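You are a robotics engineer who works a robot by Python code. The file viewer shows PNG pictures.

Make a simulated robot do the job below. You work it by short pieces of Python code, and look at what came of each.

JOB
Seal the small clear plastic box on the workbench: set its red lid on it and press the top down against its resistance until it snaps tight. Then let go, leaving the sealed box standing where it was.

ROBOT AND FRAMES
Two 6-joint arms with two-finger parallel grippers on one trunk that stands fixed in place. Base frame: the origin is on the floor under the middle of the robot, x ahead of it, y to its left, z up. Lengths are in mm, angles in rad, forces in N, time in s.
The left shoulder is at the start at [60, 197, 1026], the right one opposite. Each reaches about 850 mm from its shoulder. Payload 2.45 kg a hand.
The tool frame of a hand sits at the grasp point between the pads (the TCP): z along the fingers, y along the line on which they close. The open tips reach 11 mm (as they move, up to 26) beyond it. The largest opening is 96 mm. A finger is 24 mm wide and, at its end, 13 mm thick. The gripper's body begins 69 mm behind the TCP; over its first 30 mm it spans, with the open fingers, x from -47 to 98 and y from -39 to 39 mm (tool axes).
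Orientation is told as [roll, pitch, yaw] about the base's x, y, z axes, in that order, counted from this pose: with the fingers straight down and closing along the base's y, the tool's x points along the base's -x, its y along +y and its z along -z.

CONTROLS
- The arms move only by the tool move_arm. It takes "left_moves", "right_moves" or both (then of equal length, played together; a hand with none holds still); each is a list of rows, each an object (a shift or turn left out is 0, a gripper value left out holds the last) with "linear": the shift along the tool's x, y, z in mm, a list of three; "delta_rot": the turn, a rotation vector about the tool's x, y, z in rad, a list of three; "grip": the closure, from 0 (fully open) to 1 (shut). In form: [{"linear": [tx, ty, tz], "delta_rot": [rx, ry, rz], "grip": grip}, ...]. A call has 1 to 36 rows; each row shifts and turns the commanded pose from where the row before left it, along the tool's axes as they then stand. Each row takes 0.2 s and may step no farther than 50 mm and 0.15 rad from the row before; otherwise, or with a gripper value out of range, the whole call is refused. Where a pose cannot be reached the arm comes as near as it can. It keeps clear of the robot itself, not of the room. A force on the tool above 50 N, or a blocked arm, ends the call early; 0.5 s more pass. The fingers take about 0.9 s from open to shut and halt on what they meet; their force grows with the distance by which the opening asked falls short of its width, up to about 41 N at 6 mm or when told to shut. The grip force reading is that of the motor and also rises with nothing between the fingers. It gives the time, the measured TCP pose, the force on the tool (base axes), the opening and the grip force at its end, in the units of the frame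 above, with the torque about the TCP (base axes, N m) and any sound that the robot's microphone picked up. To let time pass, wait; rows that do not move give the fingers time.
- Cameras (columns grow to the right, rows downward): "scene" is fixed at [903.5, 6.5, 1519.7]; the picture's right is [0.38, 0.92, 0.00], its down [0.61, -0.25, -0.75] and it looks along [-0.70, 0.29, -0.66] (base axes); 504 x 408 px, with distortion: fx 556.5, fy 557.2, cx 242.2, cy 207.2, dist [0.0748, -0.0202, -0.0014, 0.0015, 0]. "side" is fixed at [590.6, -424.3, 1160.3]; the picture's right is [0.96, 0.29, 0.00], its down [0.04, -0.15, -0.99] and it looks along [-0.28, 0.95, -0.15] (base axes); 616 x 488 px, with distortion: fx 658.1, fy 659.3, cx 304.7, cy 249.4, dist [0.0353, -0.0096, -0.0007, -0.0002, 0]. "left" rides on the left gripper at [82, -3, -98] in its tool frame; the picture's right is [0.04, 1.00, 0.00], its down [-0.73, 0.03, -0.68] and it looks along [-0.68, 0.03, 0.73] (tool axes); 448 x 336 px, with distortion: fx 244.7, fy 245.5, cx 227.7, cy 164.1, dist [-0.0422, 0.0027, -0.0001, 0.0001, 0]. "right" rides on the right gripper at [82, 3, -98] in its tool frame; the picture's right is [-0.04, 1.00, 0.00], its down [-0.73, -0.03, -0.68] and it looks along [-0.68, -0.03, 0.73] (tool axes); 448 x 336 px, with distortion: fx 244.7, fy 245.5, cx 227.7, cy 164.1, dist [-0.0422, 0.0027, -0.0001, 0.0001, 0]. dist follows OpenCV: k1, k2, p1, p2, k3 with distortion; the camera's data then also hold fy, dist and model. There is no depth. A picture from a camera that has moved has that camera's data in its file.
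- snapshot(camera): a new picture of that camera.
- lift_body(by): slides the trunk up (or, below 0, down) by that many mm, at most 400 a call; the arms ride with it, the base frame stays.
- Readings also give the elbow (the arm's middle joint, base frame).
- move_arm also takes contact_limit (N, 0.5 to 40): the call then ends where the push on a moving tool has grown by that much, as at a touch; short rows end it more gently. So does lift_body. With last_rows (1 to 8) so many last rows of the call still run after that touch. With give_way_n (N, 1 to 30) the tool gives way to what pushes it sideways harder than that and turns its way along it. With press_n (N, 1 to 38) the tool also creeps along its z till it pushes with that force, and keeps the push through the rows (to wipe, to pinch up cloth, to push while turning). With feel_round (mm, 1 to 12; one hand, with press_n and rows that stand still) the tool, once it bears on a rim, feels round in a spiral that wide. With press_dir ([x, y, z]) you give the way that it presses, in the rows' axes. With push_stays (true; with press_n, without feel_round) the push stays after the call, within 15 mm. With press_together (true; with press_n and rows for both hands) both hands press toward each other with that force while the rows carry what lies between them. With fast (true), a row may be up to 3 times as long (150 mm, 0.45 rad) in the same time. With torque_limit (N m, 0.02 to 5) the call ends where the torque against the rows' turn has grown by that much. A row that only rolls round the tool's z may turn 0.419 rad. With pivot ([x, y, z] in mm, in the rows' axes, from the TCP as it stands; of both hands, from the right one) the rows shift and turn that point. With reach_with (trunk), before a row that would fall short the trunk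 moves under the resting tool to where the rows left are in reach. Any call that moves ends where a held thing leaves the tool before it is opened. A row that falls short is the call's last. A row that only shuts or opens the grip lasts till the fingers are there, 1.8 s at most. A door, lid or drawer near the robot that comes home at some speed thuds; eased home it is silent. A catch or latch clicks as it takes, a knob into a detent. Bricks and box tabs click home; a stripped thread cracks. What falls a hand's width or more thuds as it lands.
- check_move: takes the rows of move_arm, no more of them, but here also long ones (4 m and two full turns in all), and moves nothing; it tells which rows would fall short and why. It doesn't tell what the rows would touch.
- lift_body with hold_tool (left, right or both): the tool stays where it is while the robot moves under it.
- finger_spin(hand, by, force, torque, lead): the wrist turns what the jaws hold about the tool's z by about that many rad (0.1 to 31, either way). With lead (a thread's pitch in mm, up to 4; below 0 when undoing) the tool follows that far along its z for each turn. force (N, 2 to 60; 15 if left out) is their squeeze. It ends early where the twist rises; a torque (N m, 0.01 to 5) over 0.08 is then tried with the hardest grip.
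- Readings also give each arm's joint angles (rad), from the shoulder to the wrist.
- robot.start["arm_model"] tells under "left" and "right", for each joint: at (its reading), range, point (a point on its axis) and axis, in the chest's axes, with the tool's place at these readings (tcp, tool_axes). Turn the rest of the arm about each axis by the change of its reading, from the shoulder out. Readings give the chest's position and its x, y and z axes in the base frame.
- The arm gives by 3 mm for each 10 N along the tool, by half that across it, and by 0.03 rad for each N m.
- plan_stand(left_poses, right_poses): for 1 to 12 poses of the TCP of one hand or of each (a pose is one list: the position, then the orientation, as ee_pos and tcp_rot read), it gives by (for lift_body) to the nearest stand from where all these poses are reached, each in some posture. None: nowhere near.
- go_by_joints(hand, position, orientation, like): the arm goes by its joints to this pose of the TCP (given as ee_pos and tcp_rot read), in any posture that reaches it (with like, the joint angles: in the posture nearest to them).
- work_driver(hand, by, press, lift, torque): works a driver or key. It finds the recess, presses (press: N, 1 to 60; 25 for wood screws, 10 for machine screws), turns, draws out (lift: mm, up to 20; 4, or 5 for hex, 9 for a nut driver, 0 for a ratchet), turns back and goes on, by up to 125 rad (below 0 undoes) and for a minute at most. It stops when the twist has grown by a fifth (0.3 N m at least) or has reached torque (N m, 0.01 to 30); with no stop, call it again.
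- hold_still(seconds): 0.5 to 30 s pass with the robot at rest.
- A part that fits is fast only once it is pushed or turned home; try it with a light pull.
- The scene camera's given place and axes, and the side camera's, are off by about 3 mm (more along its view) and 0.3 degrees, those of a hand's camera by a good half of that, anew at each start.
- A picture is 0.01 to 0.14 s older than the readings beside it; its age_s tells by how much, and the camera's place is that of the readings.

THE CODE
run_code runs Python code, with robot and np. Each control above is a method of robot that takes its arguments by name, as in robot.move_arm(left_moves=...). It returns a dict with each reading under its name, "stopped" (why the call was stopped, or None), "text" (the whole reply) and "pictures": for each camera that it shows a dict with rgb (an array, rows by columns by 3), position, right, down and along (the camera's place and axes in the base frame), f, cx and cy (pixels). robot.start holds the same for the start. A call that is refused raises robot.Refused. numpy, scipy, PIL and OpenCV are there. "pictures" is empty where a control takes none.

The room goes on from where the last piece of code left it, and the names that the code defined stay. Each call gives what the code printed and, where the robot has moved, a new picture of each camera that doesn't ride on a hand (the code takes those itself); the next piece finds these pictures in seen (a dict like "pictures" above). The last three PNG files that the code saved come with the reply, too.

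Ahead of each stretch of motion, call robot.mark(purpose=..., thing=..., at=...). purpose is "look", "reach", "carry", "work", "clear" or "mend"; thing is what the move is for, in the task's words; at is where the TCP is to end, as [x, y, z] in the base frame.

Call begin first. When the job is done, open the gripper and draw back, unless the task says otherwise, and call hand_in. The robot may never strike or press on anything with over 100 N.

Request:
begin()

```text
The code runs in /workdir/runs/start0.
time: 0.0
left_ee_pos: [312.8, 387.1, 1101.1]
left_tcp_rot: [0.003, 0.002, 0.0]
left_contact_force: [0.4, -0.1, -1.6]
left_torque: [0.0, -0.01, 0.0]
left_gripper_width: 95.9
left_grasp_force: 0.0
left_joint angles: [0.291, -0.175, 0.0, 1.838, -0.344, 1.386, -0.243]
left_elbow: [38.1, 307.8, 1344.0]
right_ee_pos: [437.1, 17.6, 1106.6]
right_tcp_rot: [0.0, -0.001, -0.002]
right_contact_force: [0.0, -0.6, 0.9]
right_torque: [-0.01, 0.01, 0.01]
right_gripper_width: 95.9
right_grasp_force: 0.0
right_joint angles: [-0.682, 0.546, 0.0, 1.34, -0.271, 1.484, 0.737]
right_elbow: [219.5, -167.7, 1320.1]
trunk travel left (down, up): [-501.0, 89.0]
chest position: [0.7, -0.3, 1024.6]
chest axes: [[1.0, 0.0002, -0.0004], [-0.0002, 1.0, 0.0], [0.0004, 0.0, 1.0]]
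at 0 s; pictures: scene, side
```

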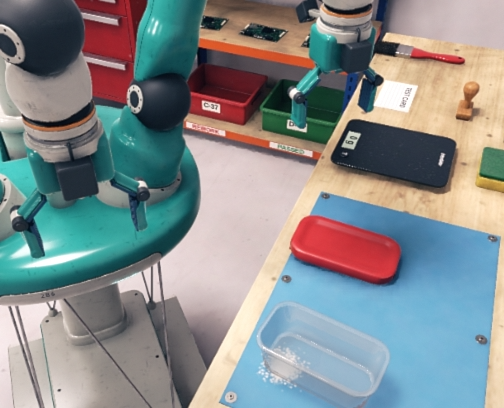

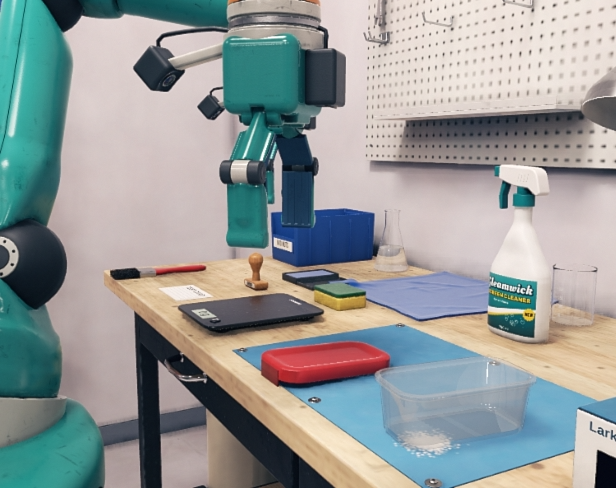

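```python
from PIL import Image
import cv2
print(robot.start.keys())
P=robot.start['pictures']
for k,v in P.items():
    print(k,{a:b for a,b in v.items() if a!='rgb'})
def save(p,name,box=None,s=3):
    im=Image.fromarray(p['rgb'])
    if box: im=im.crop(box)
    im=im.resize((int(im.width*s),int(im.height*s)),Image.BICUBIC); im.save(name)
save(P['scene'],'a.png',(220,190,440,408),5)
save(P['side'],'b.png',(240,320,560,488),4)
r=robot.snapshot(camera='right'); pr=r['pictures']['right']
l=robot.snapshot(camera='left'); pl=l['pictures']['left']
print({a:b for a,b in pr.items() if a!='rgb'})
Image.fromarray(np.hstack([pl['rgb'],pr['rgb']])).resize((1792,672),Image.BICUBIC).save('c.png')
print(robot.start['arm_model'])
```

```text
dict_keys(['stopped', 'text', 'time', 'left_ee_pos', 'left_tcp_rot', 'left_contact_force', 'left_torque', 'left_gripper_width', 'left_grasp_force', 'left_joint angles', 'left_elbow', 'right_ee_pos', 'right_tcp_rot', 'right_contact_force', 'right_torque', 'right_gripper_width', 'right_grasp_force', 'right_joint angles', 'right_elbow', 'trunk travel left (down, up)', 'chest position', 'chest axes', 'pictures', 'arm_model'])
scene {'position': array([ 903.5,    6.5, 1519.7]), 'right': array([0.3815, 0.9244, 0.    ]), 'down': array([ 0.6071, -0.2505, -0.7541]), 'along': array([-0.6971,  0.2877, -0.6567]), 'f': 556.5, 'cx': 242.2, 'cy': 207.2, 'fy': 557.2, 'dist': array([ 0.0748, -0.0202, -0.0014,  0.0015,  0.    ]), 'model': 'radial', 'age_s': 0.034}
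right {'position': array([ 355.6,   20.5, 1205.6]), 'right': array([4.160e-02, 9.991e-01, 5.000e-04]), 'down': array([ 0.7337, -0.0308,  0.6787]), 'along': array([ 0.6781, -0.0278, -0.7344]), 'f': 244.7, 'cx': 227.7, 'cy': 164.1, 'fy': 245.5, 'dist': array([-0.0422,  0.0027, -0.0001,  0.0001,  0.    ]), 'model': 'radial', 'age_s': 0.023}
left {'position': array([ 231.3,  383.8, 1199.7]), 'right': array([-0.041 ,  0.9992,  0.0036]), 'down': array([0.7341, 0.0278, 0.6785]), 'along': array([ 0.6778,  0.0305, -0.7346]), 'f': 244.7, 'cx': 227.7, 'cy': 164.1, 'fy': 245.5, 'dist': array([-0.0422,  0.0027, -0.0001,  0.0001,  0.    ]), 'model': 'radial', 'age_s': 0.026}
side {'position': array([ 590.6, -424.3, 1160.3]), 'right': array([0.9578, 0.2874, 0.    ]), 'down': array([ 0.0441, -0.1471, -0.9881]), 'along': array([-0.284 ,  0.9464, -0.1536]), 'f': 658.1, 'cx': 304.7, 'cy': 249.4, 'fy': 659.3, 'dist': array([ 0.0353, -0.0096, -0.0007, -0.0002,  0.    ]), 'model': 'radial', 'age_s': 0.022}
{'position': array([ 355.6,   20.5, 1205.6]), 'right': array([4.160e-02, 9.991e-01, 5.000e-04]), 'down': array([ 0.7337, -0.0308,  0.6787]), 'along': array([ 0.6781, -0.0278, -0.7344]), 'f': 244.7, 'cx': 227.7, 'cy': 164.1, 'fy': 245.5, 'dist': array([-0.0422,  0.0027, -0.0001,  0.0001,  0.    ]), 'model': 'radial', 'age_s': 0.023}
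{'left': {'at': [0.2913, -0.17506, 0.0, 1.83731, -0.34418, 1.38597, -0.24278], 'range': [[-2.25147, 2.25147], [-1.46608, 2.05949], [0.0, 0.0], [0.03491, 2.56563], [-2.86234, 2.86234], [-2.00713, 2.00713], [-3.00197, 3.00197]], 'point': [[59.6, 142.9, -147.0], [59.6, 197.2, 1.5], [42.8, 226.4, 96.1], [37.1, 306.0, 319.3], [127.2, 340.7, 335.4], [312.3, 386.7, 299.9], [312.2, 386.9, 229.9]], 'axis': [[-0.0004, 0.3429, 0.9394], [-0.287, 0.8998, -0.3286], [0.0, 0.0, 0.0], [-0.287, 0.8998, -0.3286], [-0.954, -0.2373, 0.1835], [-0.2408, 0.9706, 0.0033], [0.0005, -0.0033, 1.0]], 'slides': [False, False, False, False, False, False, False], 'tcp': [312.1, 387.4, 78.3], 'tool_axes': [[-1.0, -0.0003, 0.0005], [-0.0003, 1.0, 0.0033], [-0.0005, 0.0033, -1.0]]}, 'right': {'at': [-0.68207, 0.54681, 0.0, 1.34041, -0.27018, 1.48388, 0.73653], 'range': [[-2.25147, 2.25147], [-1.46608, 2.05949], [0.0, 0.0], [0.03491, 2.56563], [-2.86234, 2.86234], [-2.00713, 2.00713], [-3.00197, 3.00197]], 'point': [[59.6, -143.0, -147.0], [59.6, -197.2, 1.5], [100.1, -195.7, 93.4], [218.1, -167.9, 297.1], [294.0, -111.9, 323.3], [437.1, 18.0, 306.5], [437.1, 18.0, 236.5]], 'axis': [[0.0004, 0.3429, -0.9394], [-0.6305, 0.7292, 0.266], [0.0, 0.0, 0.0], [-0.6305, 0.7292, 0.266], [0.7378, 0.6695, -0.0865], [-0.672, 0.7406, 0.0001], [0.0001, 0.0003, -1.0]], 'slides': [False, False, False, False, False, False, False], 'tcp': [437.1, 18.0, 84.9], 'tool_axes': [[-1.0, -0.0003, -0.0001], [-0.0003, 1.0, 0.0003], [0.0001, 0.0003, -1.0]]}}
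at 0 s; pictures: a.png, b.png, c.png
```

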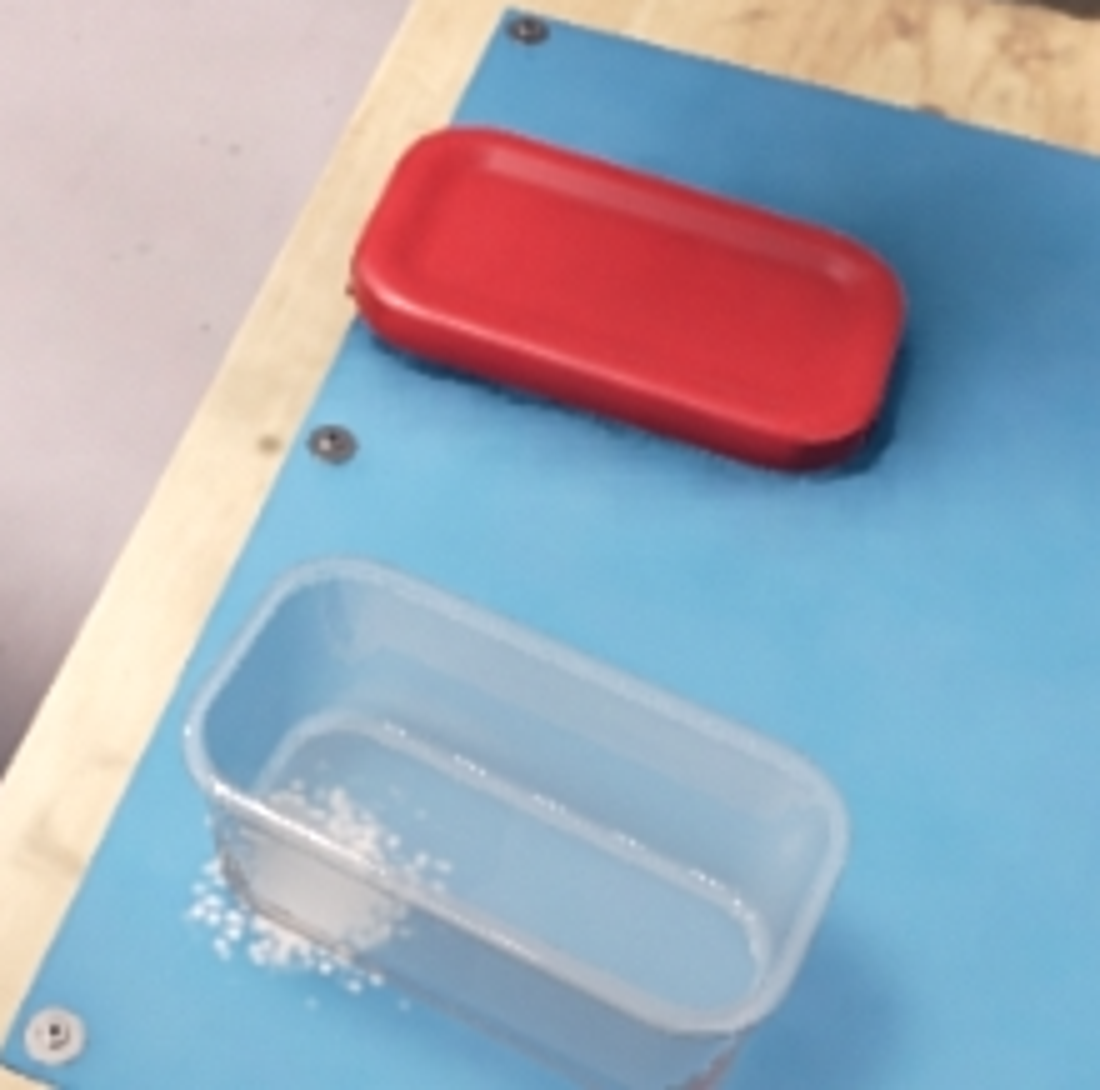

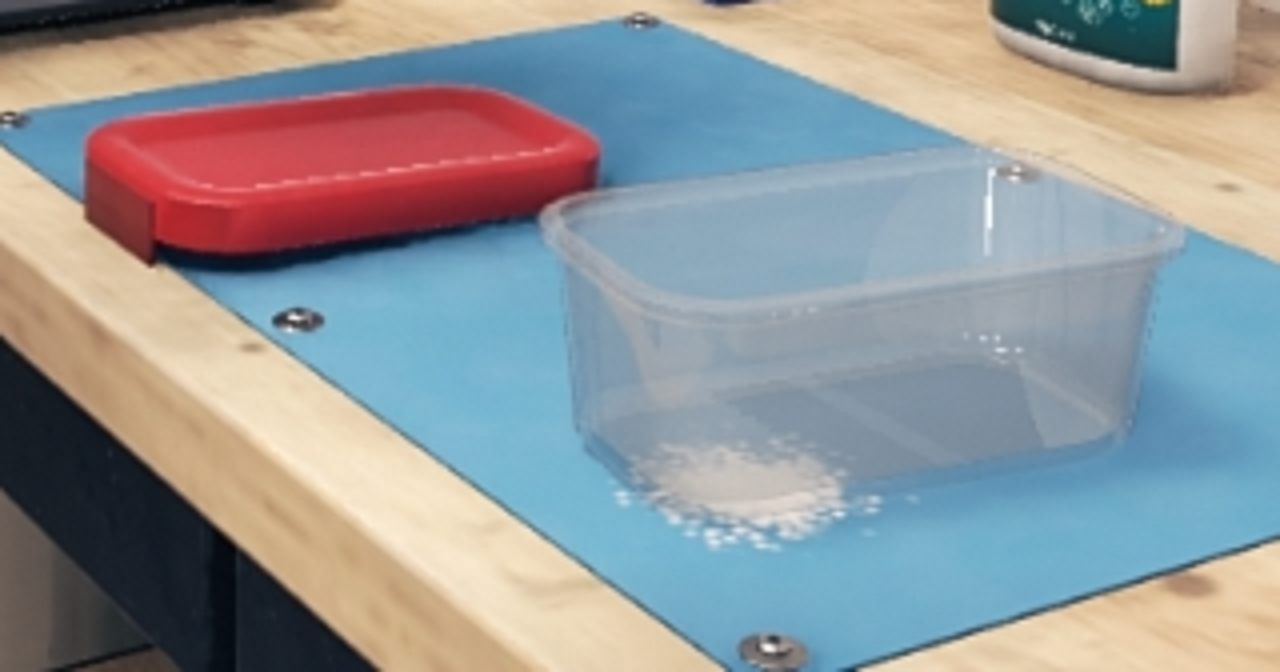

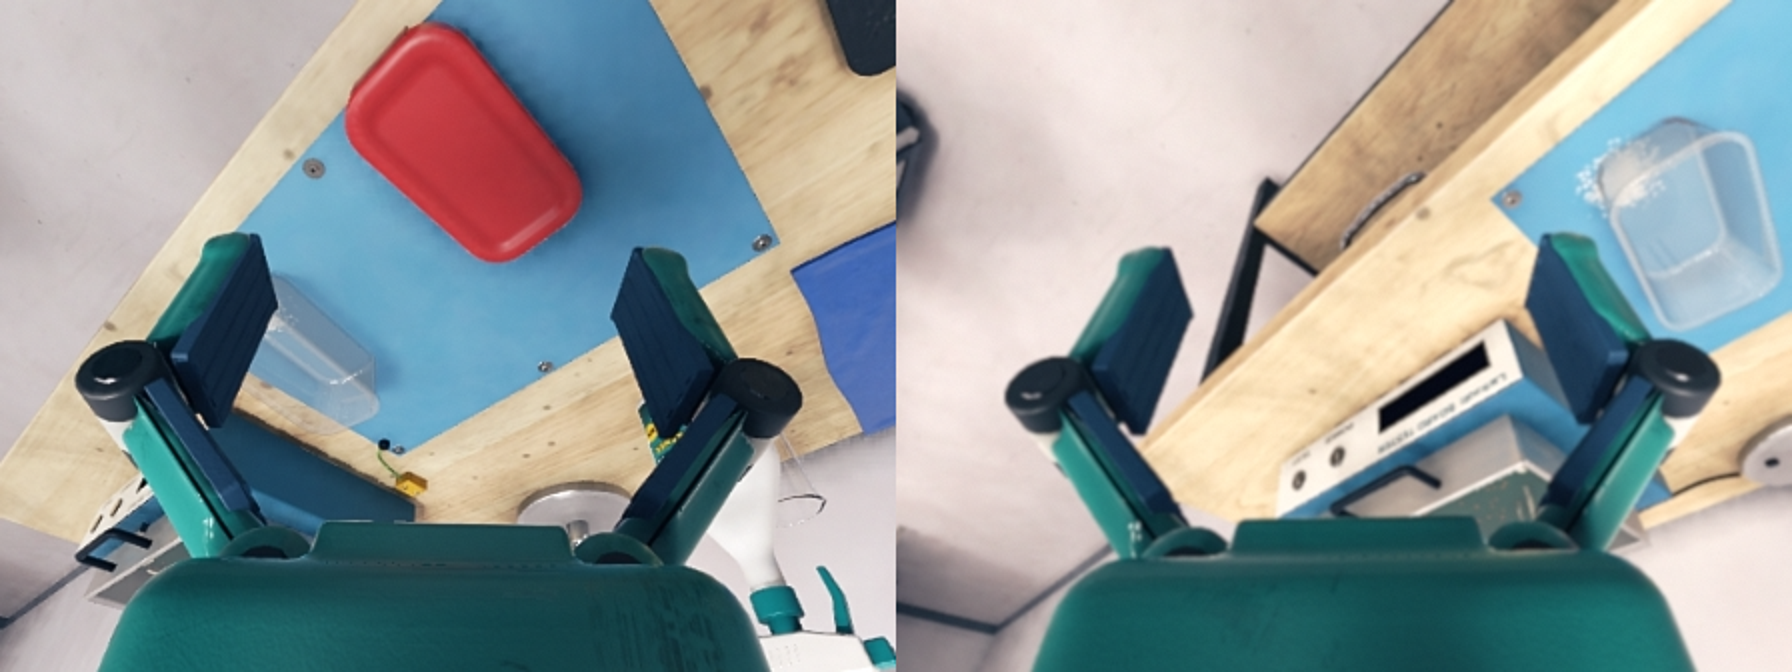

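```python
from scipy.spatial.transform import Rotation as Rot
from scipy.optimize import least_squares
def K(p): return np.array([[p['f'],0,p['cx']],[0,p['fy'],p['cy']],[0,0,1.]])
def RM(p): return np.array([p['right'],p['down'],p['along']])
def proj(p,X):
    X=np.atleast_2d(X).astype(float); c=(X-p['position'])@RM(p).T
    x=c[:,0]/c[:,2]; y=c[:,1]/c[:,2]; k1,k2,p1,p2,k3=p['dist']; r2=x*x+y*y
    d=1+k1*r2+k2*r2*r2+k3*r2**3
    xd=x*d+2*p1*x*y+p2*(r2+2*x*x); yd=y*d+p1*(r2+2*y*y)+2*p2*x*y
    return np.c_[p['f']*xd+p['cx'],p['fy']*yd+p['cy']]
def ray(p,uv):
    n=cv2.undistortPoints(np.array(uv,float).reshape(-1,1,2),K(p),np.array(p['dist'])).reshape(-1,2)
    d=np.c_[n,np.ones(len(n))]@RM(p); return d/np.linalg.norm(d,axis=1)[:,None]
def onz(p,uv,z):
    d=ray(p,uv); t=(z-p['position'][2])/d[:,2]; return p['position']+d*t[:,None]
def tri(obs):
    A=np.zeros((3,3));b=np.zeros(3)
    for p,uv in obs:
        d=ray(p,uv)[0]; M=np.eye(3)-np.outer(d,d); A+=M; b+=M@p['position']
    X=np.linalg.solve(A,b); return X,[np.round(proj(p,X)[0]-uv,1) for p,uv in obs]
sc,sd=P['scene'],P['side']
def z2(u,v,box,s): return (box[0]+(u+.5)/s-.5, box[1]+(v+.5)/s-.5)
A=lambda u,v:z2(u,v,(220,190),5); B=lambda u,v:z2(u,v,(240,320),4); L=lambda u,v:z2(u,v,(0,0),2); R_=lambda u,v:z2(u-896,v,(0,0),2)
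print(tri([(sc,A(331,443)),(sd,B(298,320)),(pl,L(314,168))]))
print(tri([(sc,A(55,1035)),(sd,B(773,651)),(pr,R_(1512,199))]))
print(tri([(sc,A(528,30)),(sd,B(8,119))]))
print(tri([(sc,(493,238)),(sd,B(641,20)),(pl,L(762,242))]))
print(tri([(sc,(481,339)),(sd,B(1015,173)),(pl,L(545,367))]))
save(pl,'a.png',(160,0,310,140),7)
save(sd,'b.png',(250,330,400,400),9)
save(pr,'c.png',(330,45,448,175),8)
```

```text
(array([388.30085536, 290.75339392, 864.76999617]), [array([-1.2, -0.6]), array([0.5, 0.4]), array([1.1, 0.5])])
(array([542.14382283, 138.06418376, 862.79348411]), [array([-0.9, -0.3]), array([0.6, 1.1]), array([0.9, 0.2])])
(array([233.20245623, 447.39265772, 864.1722594 ]), [array([-0.3, -1. ]), array([0.9, 0.9])])
(array([437.04087412, 646.80098648, 864.64954603]), [array([-1.8, -0.6]), array([0.9, 1.2]), array([1.5, 1.1])])
(array([590.39307176, 491.80733506, 864.58373905]), [array([-2.3, -0.9]), array([1.7, 0.6]), array([1. , 0.4])])
at 0 s; pictures: a.png, b.png, c.png
```

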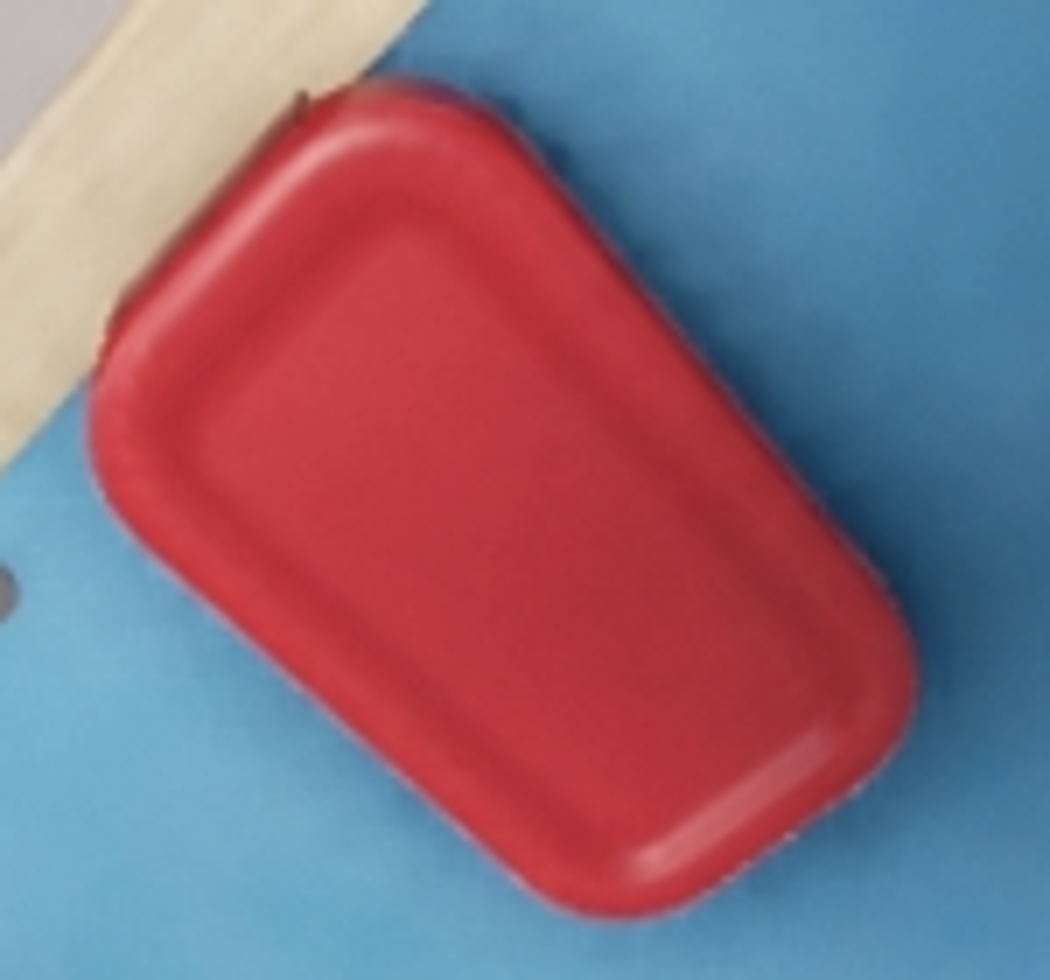

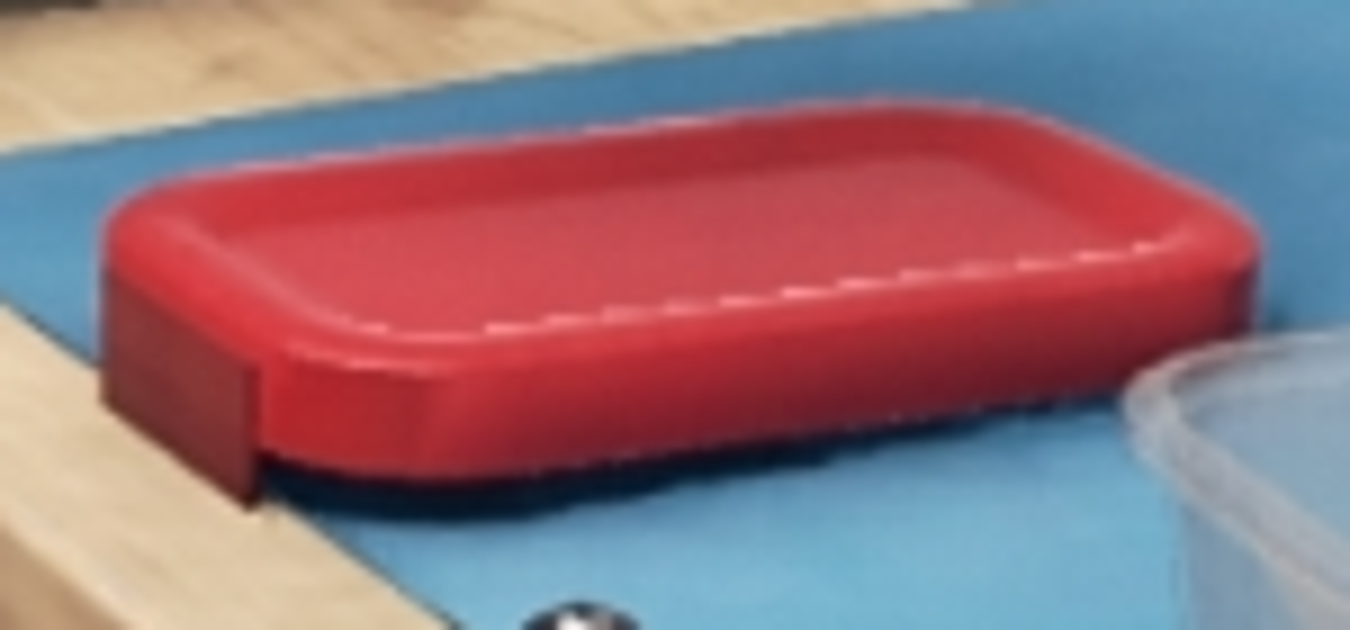

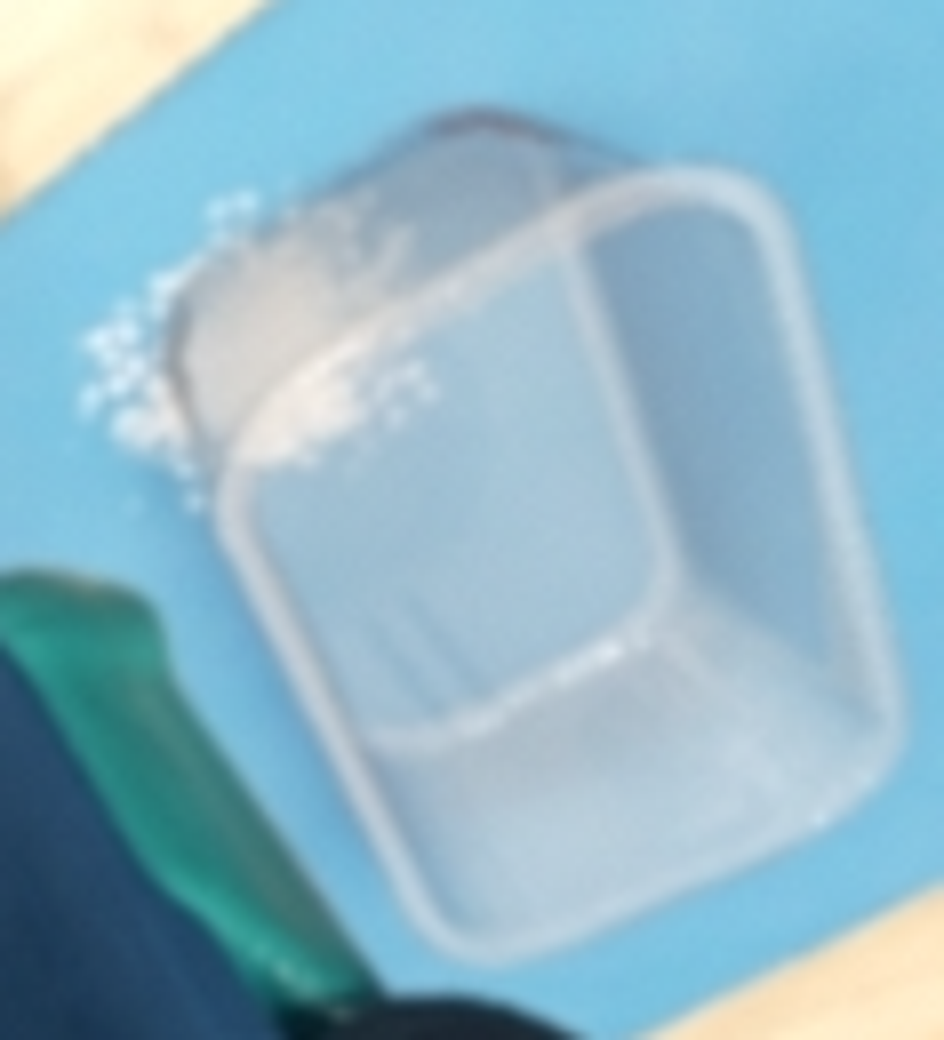

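```python
def rrect(cx,cy,yaw,a,b,r,z,n=12,m=20):
    pts=[]
    cs=[(a-r,b-r,0),(-a+r,b-r,np.pi/2),(-a+r,-b+r,np.pi),(a-r,-b+r,1.5*np.pi)]
    for i,(x,y,t0) in enumerate(cs):
        t=t0+np.linspace(0,np.pi/2,n); arc=np.c_[x+r*np.cos(t),y+r*np.sin(t)]
        x2,y2,t2=cs[(i+1)%4]; nx=np.array([x2+r*np.cos(t2),y2+r*np.sin(t2)])
        pts+=list(arc); pts+=list(arc[-1]+(nx-arc[-1])*np.linspace(0,1,m+2)[1:-1,None])
    q=np.array(pts); c,s=np.cos(yaw),np.sin(yaw)
    return np.c_[cx+c*q[:,0]-s*q[:,1],cy+s*q[:,0]+c*q[:,1],np.full(len(q),z)]
def sdist(poly,pts):
    a=poly; b=np.roll(poly,-1,0); ab=b-a
    out=[]
    area=np.sum(a[:,0]*b[:,1]-a[:,1]*b[:,0])
    for p in np.atleast_2d(pts):
        t=np.clip(((p-a)*ab).sum(1)/np.maximum((ab*ab).sum(1),1e-12),0,1); d=p-(a+ab*t[:,None]); n=np.linalg.norm(d,axis=1); i=n.argmin()
        sg=-np.sign((ab[i,0]*d[i,1]-ab[i,1]*d[i,0])*area)
        out.append(n[i]*sg)
    return np.array(out)
C=lambda u,v:z2(u,v,(330,45),8)
rim_obs={'sc':[A(*x) for x in [(184,738),(200,690),(245,625),(290,573),(345,556),(400,572),(500,617),(650,686),(780,747),(835,785),(851,835),(830,895),(790,980),(760,1018),(705,1036),(640,1021),(500,950),(350,873),(230,810),(197,780)]],
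 'sd':[B(*x) for x in [(540,215),(570,196),(620,186),(800,165),(950,147),(1000,148),(1100,188),(1170,218),(1186,235)]],
 'pr':[C(*x) for x in [(214,510),(235,440),(300,365),(450,270),(600,190),(690,166),(760,185),(797,240),(840,420),(880,590),(906,720),(885,785),(800,835),(650,905),(550,950),(480,965),(420,930),(340,780),(260,630)]]}
cams={'sc':sc,'sd':sd,'pr':pr,'pl':pl}
def res(x): return np.concatenate([sdist(proj(cams[k],rrect(*x)),np.array(v)) for k,v in rim_obs.items()])
o=least_squares(res,[540,260,0.9,75,42,18,925]); print(o.x.round(3),res(o.x).round(1)); box0=o.x
def overlay(p,curves,name,box,s,pts=None):
    im=np.array(Image.fromarray(p['rgb']).crop(box).resize(((box[2]-box[0])*s,(box[3]-box[1])*s),Image.BICUBIC))
    cols=[(0,255,0),(255,255,0),(255,0,255),(0,255,255),(255,255,255)]
    for i,c in enumerate(curves):
        uv=(proj(p,c)-box[:2]+.5)*s-.5
        cv2.polylines(im,[np.round(uv*16).astype(np.int32)],True,cols[i%5],1,cv2.LINE_AA,4)
    if name: Image.fromarray(im).save(name)
    return im
# lid silhouette
from scipy import ndimage as ndi
def redcont(p,up=6,th=None):
    im=p['rgb'].astype(np.float32); red=im[...,0]-im[...,1]*1.0
    red=(im[...,0]-im[...,1])/(im[...,0]+im[...,1]+20)
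    big=cv2.resize(red,None,fx=up,fy=up,interpolation=cv2.INTER_CUBIC)
    return big
lid_obs={}
for k,seed in [('sc',(345,245)),('sd',(325,360)),('pl',(232,70))]:
    big=redcont(cams[k]); m=big>0.15; lab,n=ndi.label(m); m=lab==lab[seed[1]*6,seed[0]*6]
    c=max(cv2.findContours(m.astype(np.uint8),cv2.RETR_EXTERNAL,cv2.CHAIN_APPROX_NONE)[0],key=len)[:,0,:]
    lid_obs[k]=((c+.5)/6-.5)[::15]; print(k,len(lid_obs[k]))
def lidpts(x):
    cx,cy,yaw,a,b,r,zt,zb=x
    return np.vstack([rrect(cx,cy,yaw,a,b,r,zb,m=3),rrect(cx,cy,yaw,a,b,r,zt-3,m=3),rrect(cx,cy,yaw,a-1,b-1,r-1,zt-1,m=3),rrect(cx,cy,yaw,a-3,b-3,r-3,zt,m=3)])
from scipy.spatial import ConvexHull
def hull(uv): return uv[ConvexHull(uv).vertices]
def resl(x): return np.concatenate([sdist(hull(proj(cams[k],lidpts(x))),v) for k,v in lid_obs.items()])
o=least_squares(resl,[380,400,0.75,80,45,20,885,868],loss='soft_l1',f_scale=.5); print(o.x.round(3),resl(o.x).std()); lid0=o.x
def lc(x): return [rrect(*x[:6],x[6]-3),rrect(*x[:6],x[7])]
overlay(sc,[rrect(*box0)]+lc(lid0),'a.png',(240,200,420,408),5)
overlay(sd,[rrect(*box0)]+lc(lid0),'b.png',(250,330,550,470),5)
overlay(pl,[rrect(*box0)]+lc(lid0),'c.png',(100,0,310,230),5);
```

```text
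[5.51711e+02 2.58777e+02 6.41000e-01 8.10210e+01 4.49610e+01 2.43950e+01
 9.21113e+02] [-2.1 -1.6 -1.5 -1.4 -0.1  0.3  0.3  0.1 -0.2  1.   1.1  1.   0.8  0.2
  0.1  0.3  0.3  0.2 -0.2 -1.3  1.6  2.1  2.7  2.3  2.1  1.8 -0.7  0.2
 -1.2  0.8  0.9  1.3  2.   1.2  0.4 -0.8 -1.1 -1.2 -1.2 -1.5 -0.5 -1.9
 -1.7 -1.5 -0.7 -0.3  0.4  0.9]
sc 107
sd 116
pl 120
[3.72583e+02 3.99881e+02 7.81000e-01 8.47140e+01 4.86900e+01 3.24940e+01
 8.85163e+02 8.69200e+02] 1.289868221904734
at 0 s; pictures: a.png, b.png, c.png
```

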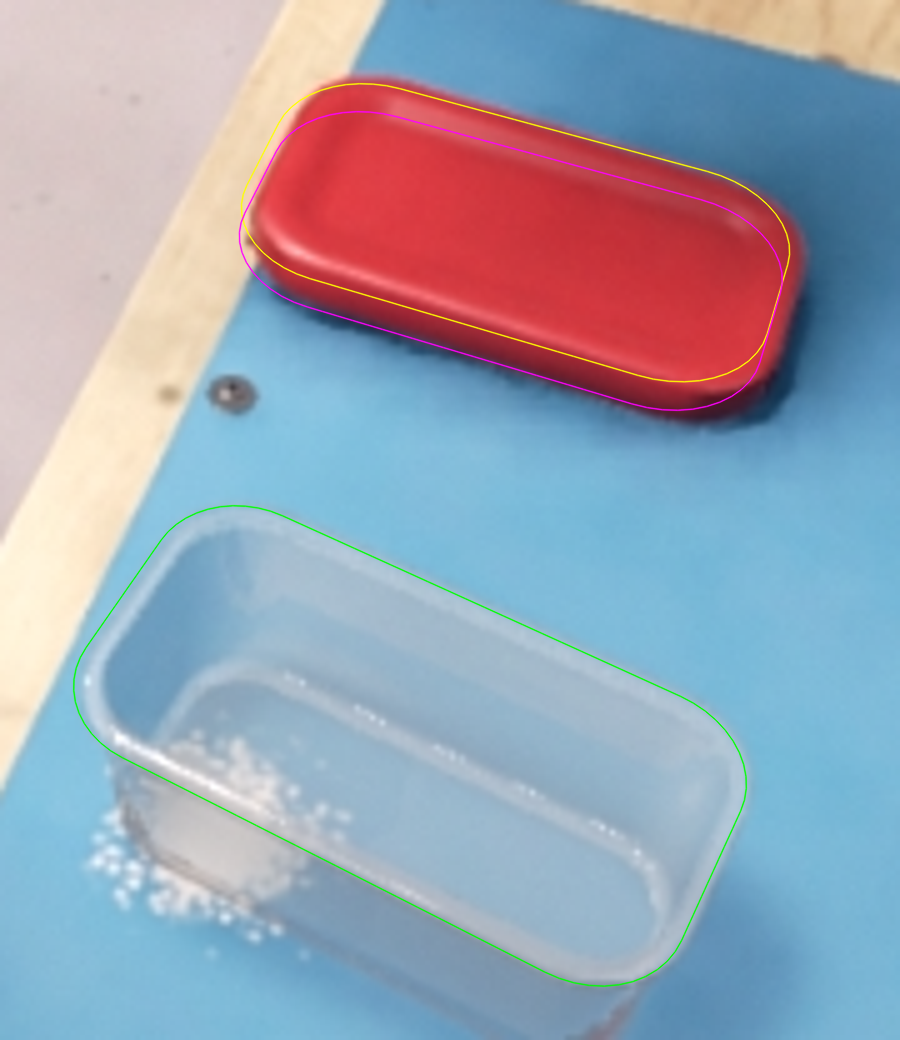

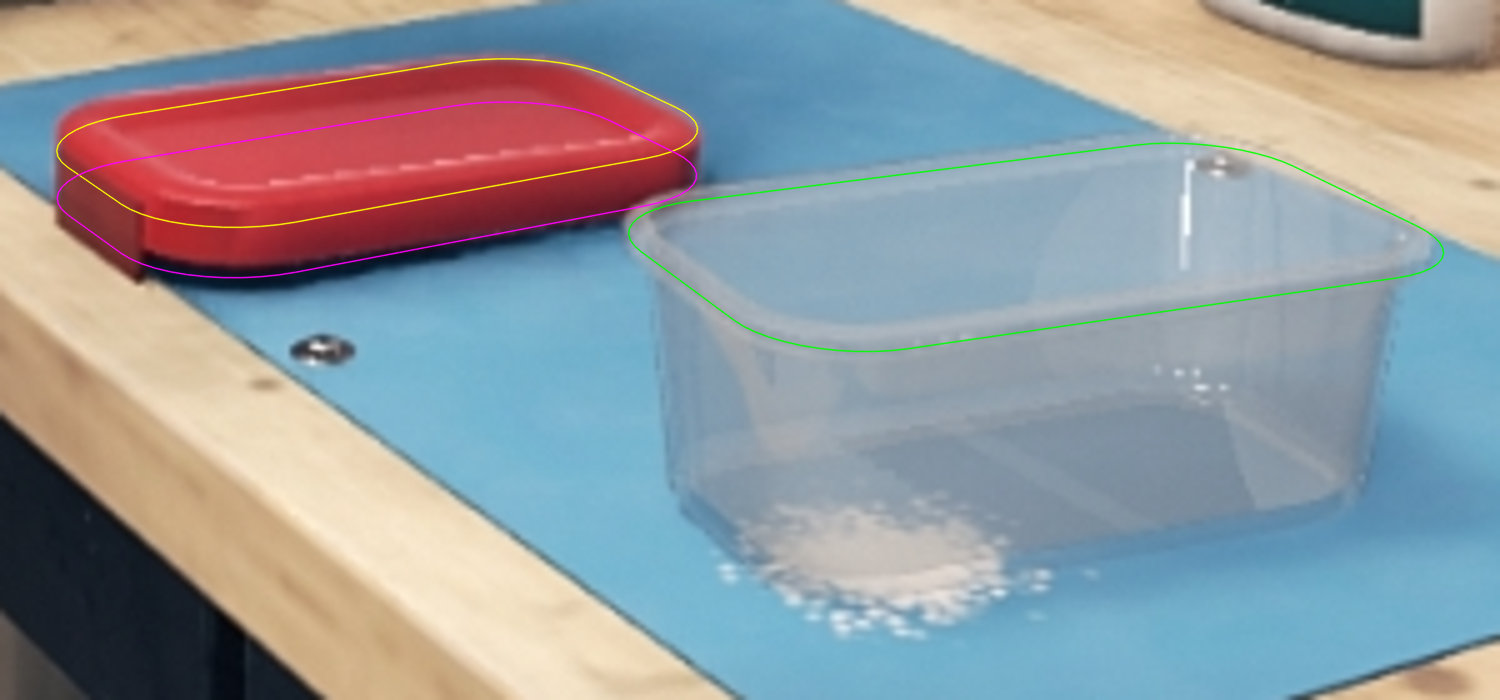

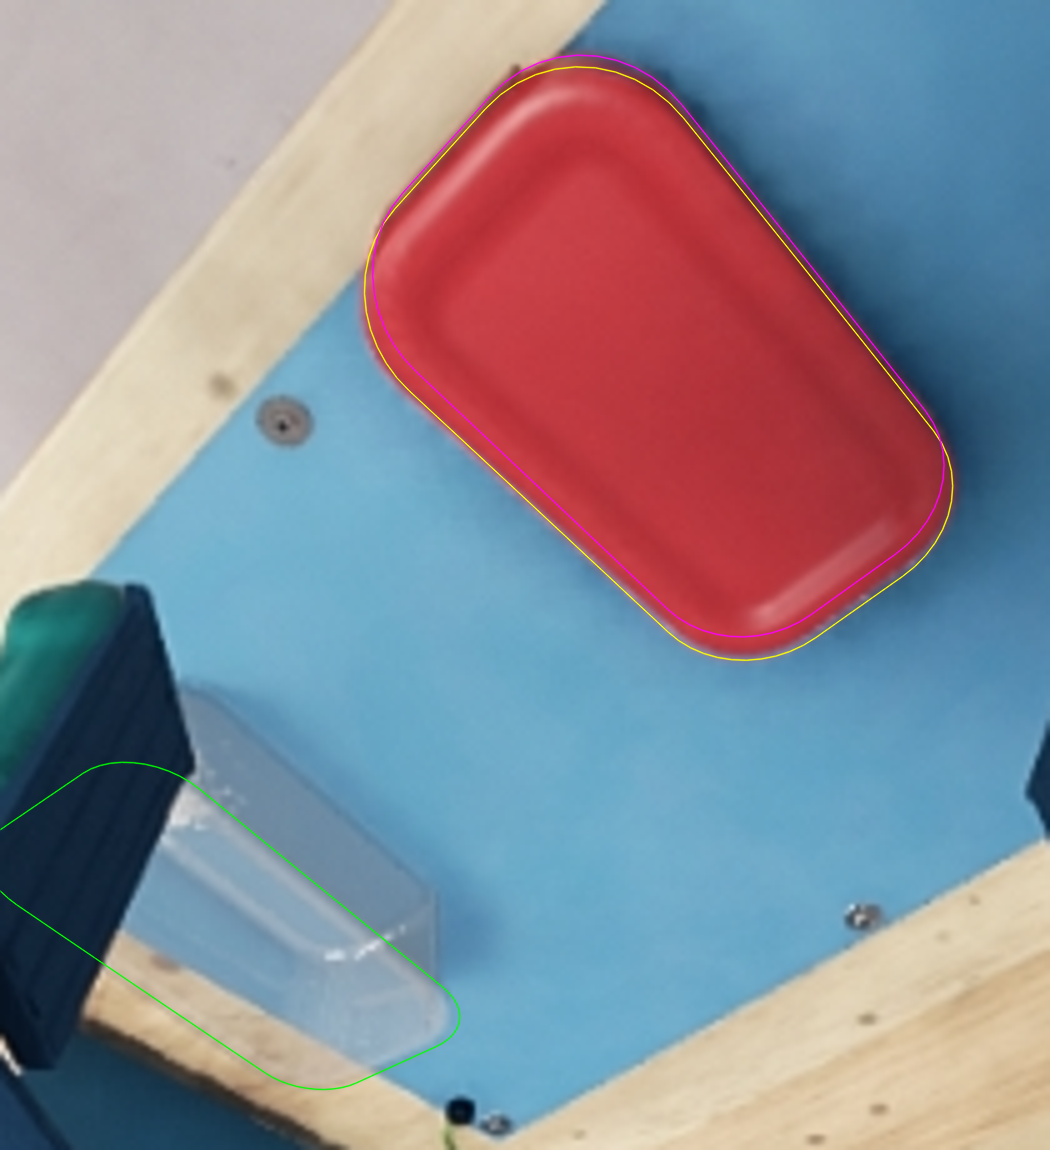

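```python
snaps=np.array([[388.3,290.8,864],[542.1,138.1,863],[233.2,447.4,864],[437,646.8,864.6],[590.4,491.8,864.6]])
kn=[tri([(sc,A(268,443)),(sd,B(251,347)),(pl,L(289,154))]), tri([(sc,A(508,8)),(sd,(232,350))]),tri([(sc,(219,402)),(pr,R_(1491,200))])]
print(kn)
def tiles(cams_,pts,h=10,s=10):
    rows=[]
    for k in cams_:
        row=[]
        for X in pts:
            uv=proj(cams[k],X)[0]; u,v=int(round(uv[0])),int(round(uv[1]))
            if abs(u)>2000 or abs(v)>2000: u=v=-100
            im=np.array(Image.fromarray(cams[k]['rgb']).crop((u-h,v-h,u+h,v+h)).resize((2*h*s,2*h*s),Image.BICUBIC))
            cv2.putText(im,f'{k} {u-h},{v-h}',(2,14),0,.5,(255,255,0),1); row.append(im)
        rows.append(np.hstack(row))
    return np.vstack(rows)
Image.fromarray(tiles(['sc','sd','pl','pr'],list(snaps)+[kn[0][0]],10,12)).save('a.png')
save(sc,'b.png',None,3); save(sd,'c.png',None,2.5)
```

```text
[(array([379.11747192, 273.6067013 , 862.30662101]), [array([-1.1, -0.5]), array([0.6, 0.2]), array([1. , 0.3])]), (array([217.24198533, 448.15414473, 861.82026662]), [array([-0.3, -0.8]), array([0.7, 0.7])]), (array([543.23978606, 122.0439003 , 860.48780991]), [array([-0.6,  0.4]), array([ 0.7, -0. ])])]
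at 0 s; pictures: a.png, b.png, c.png
```

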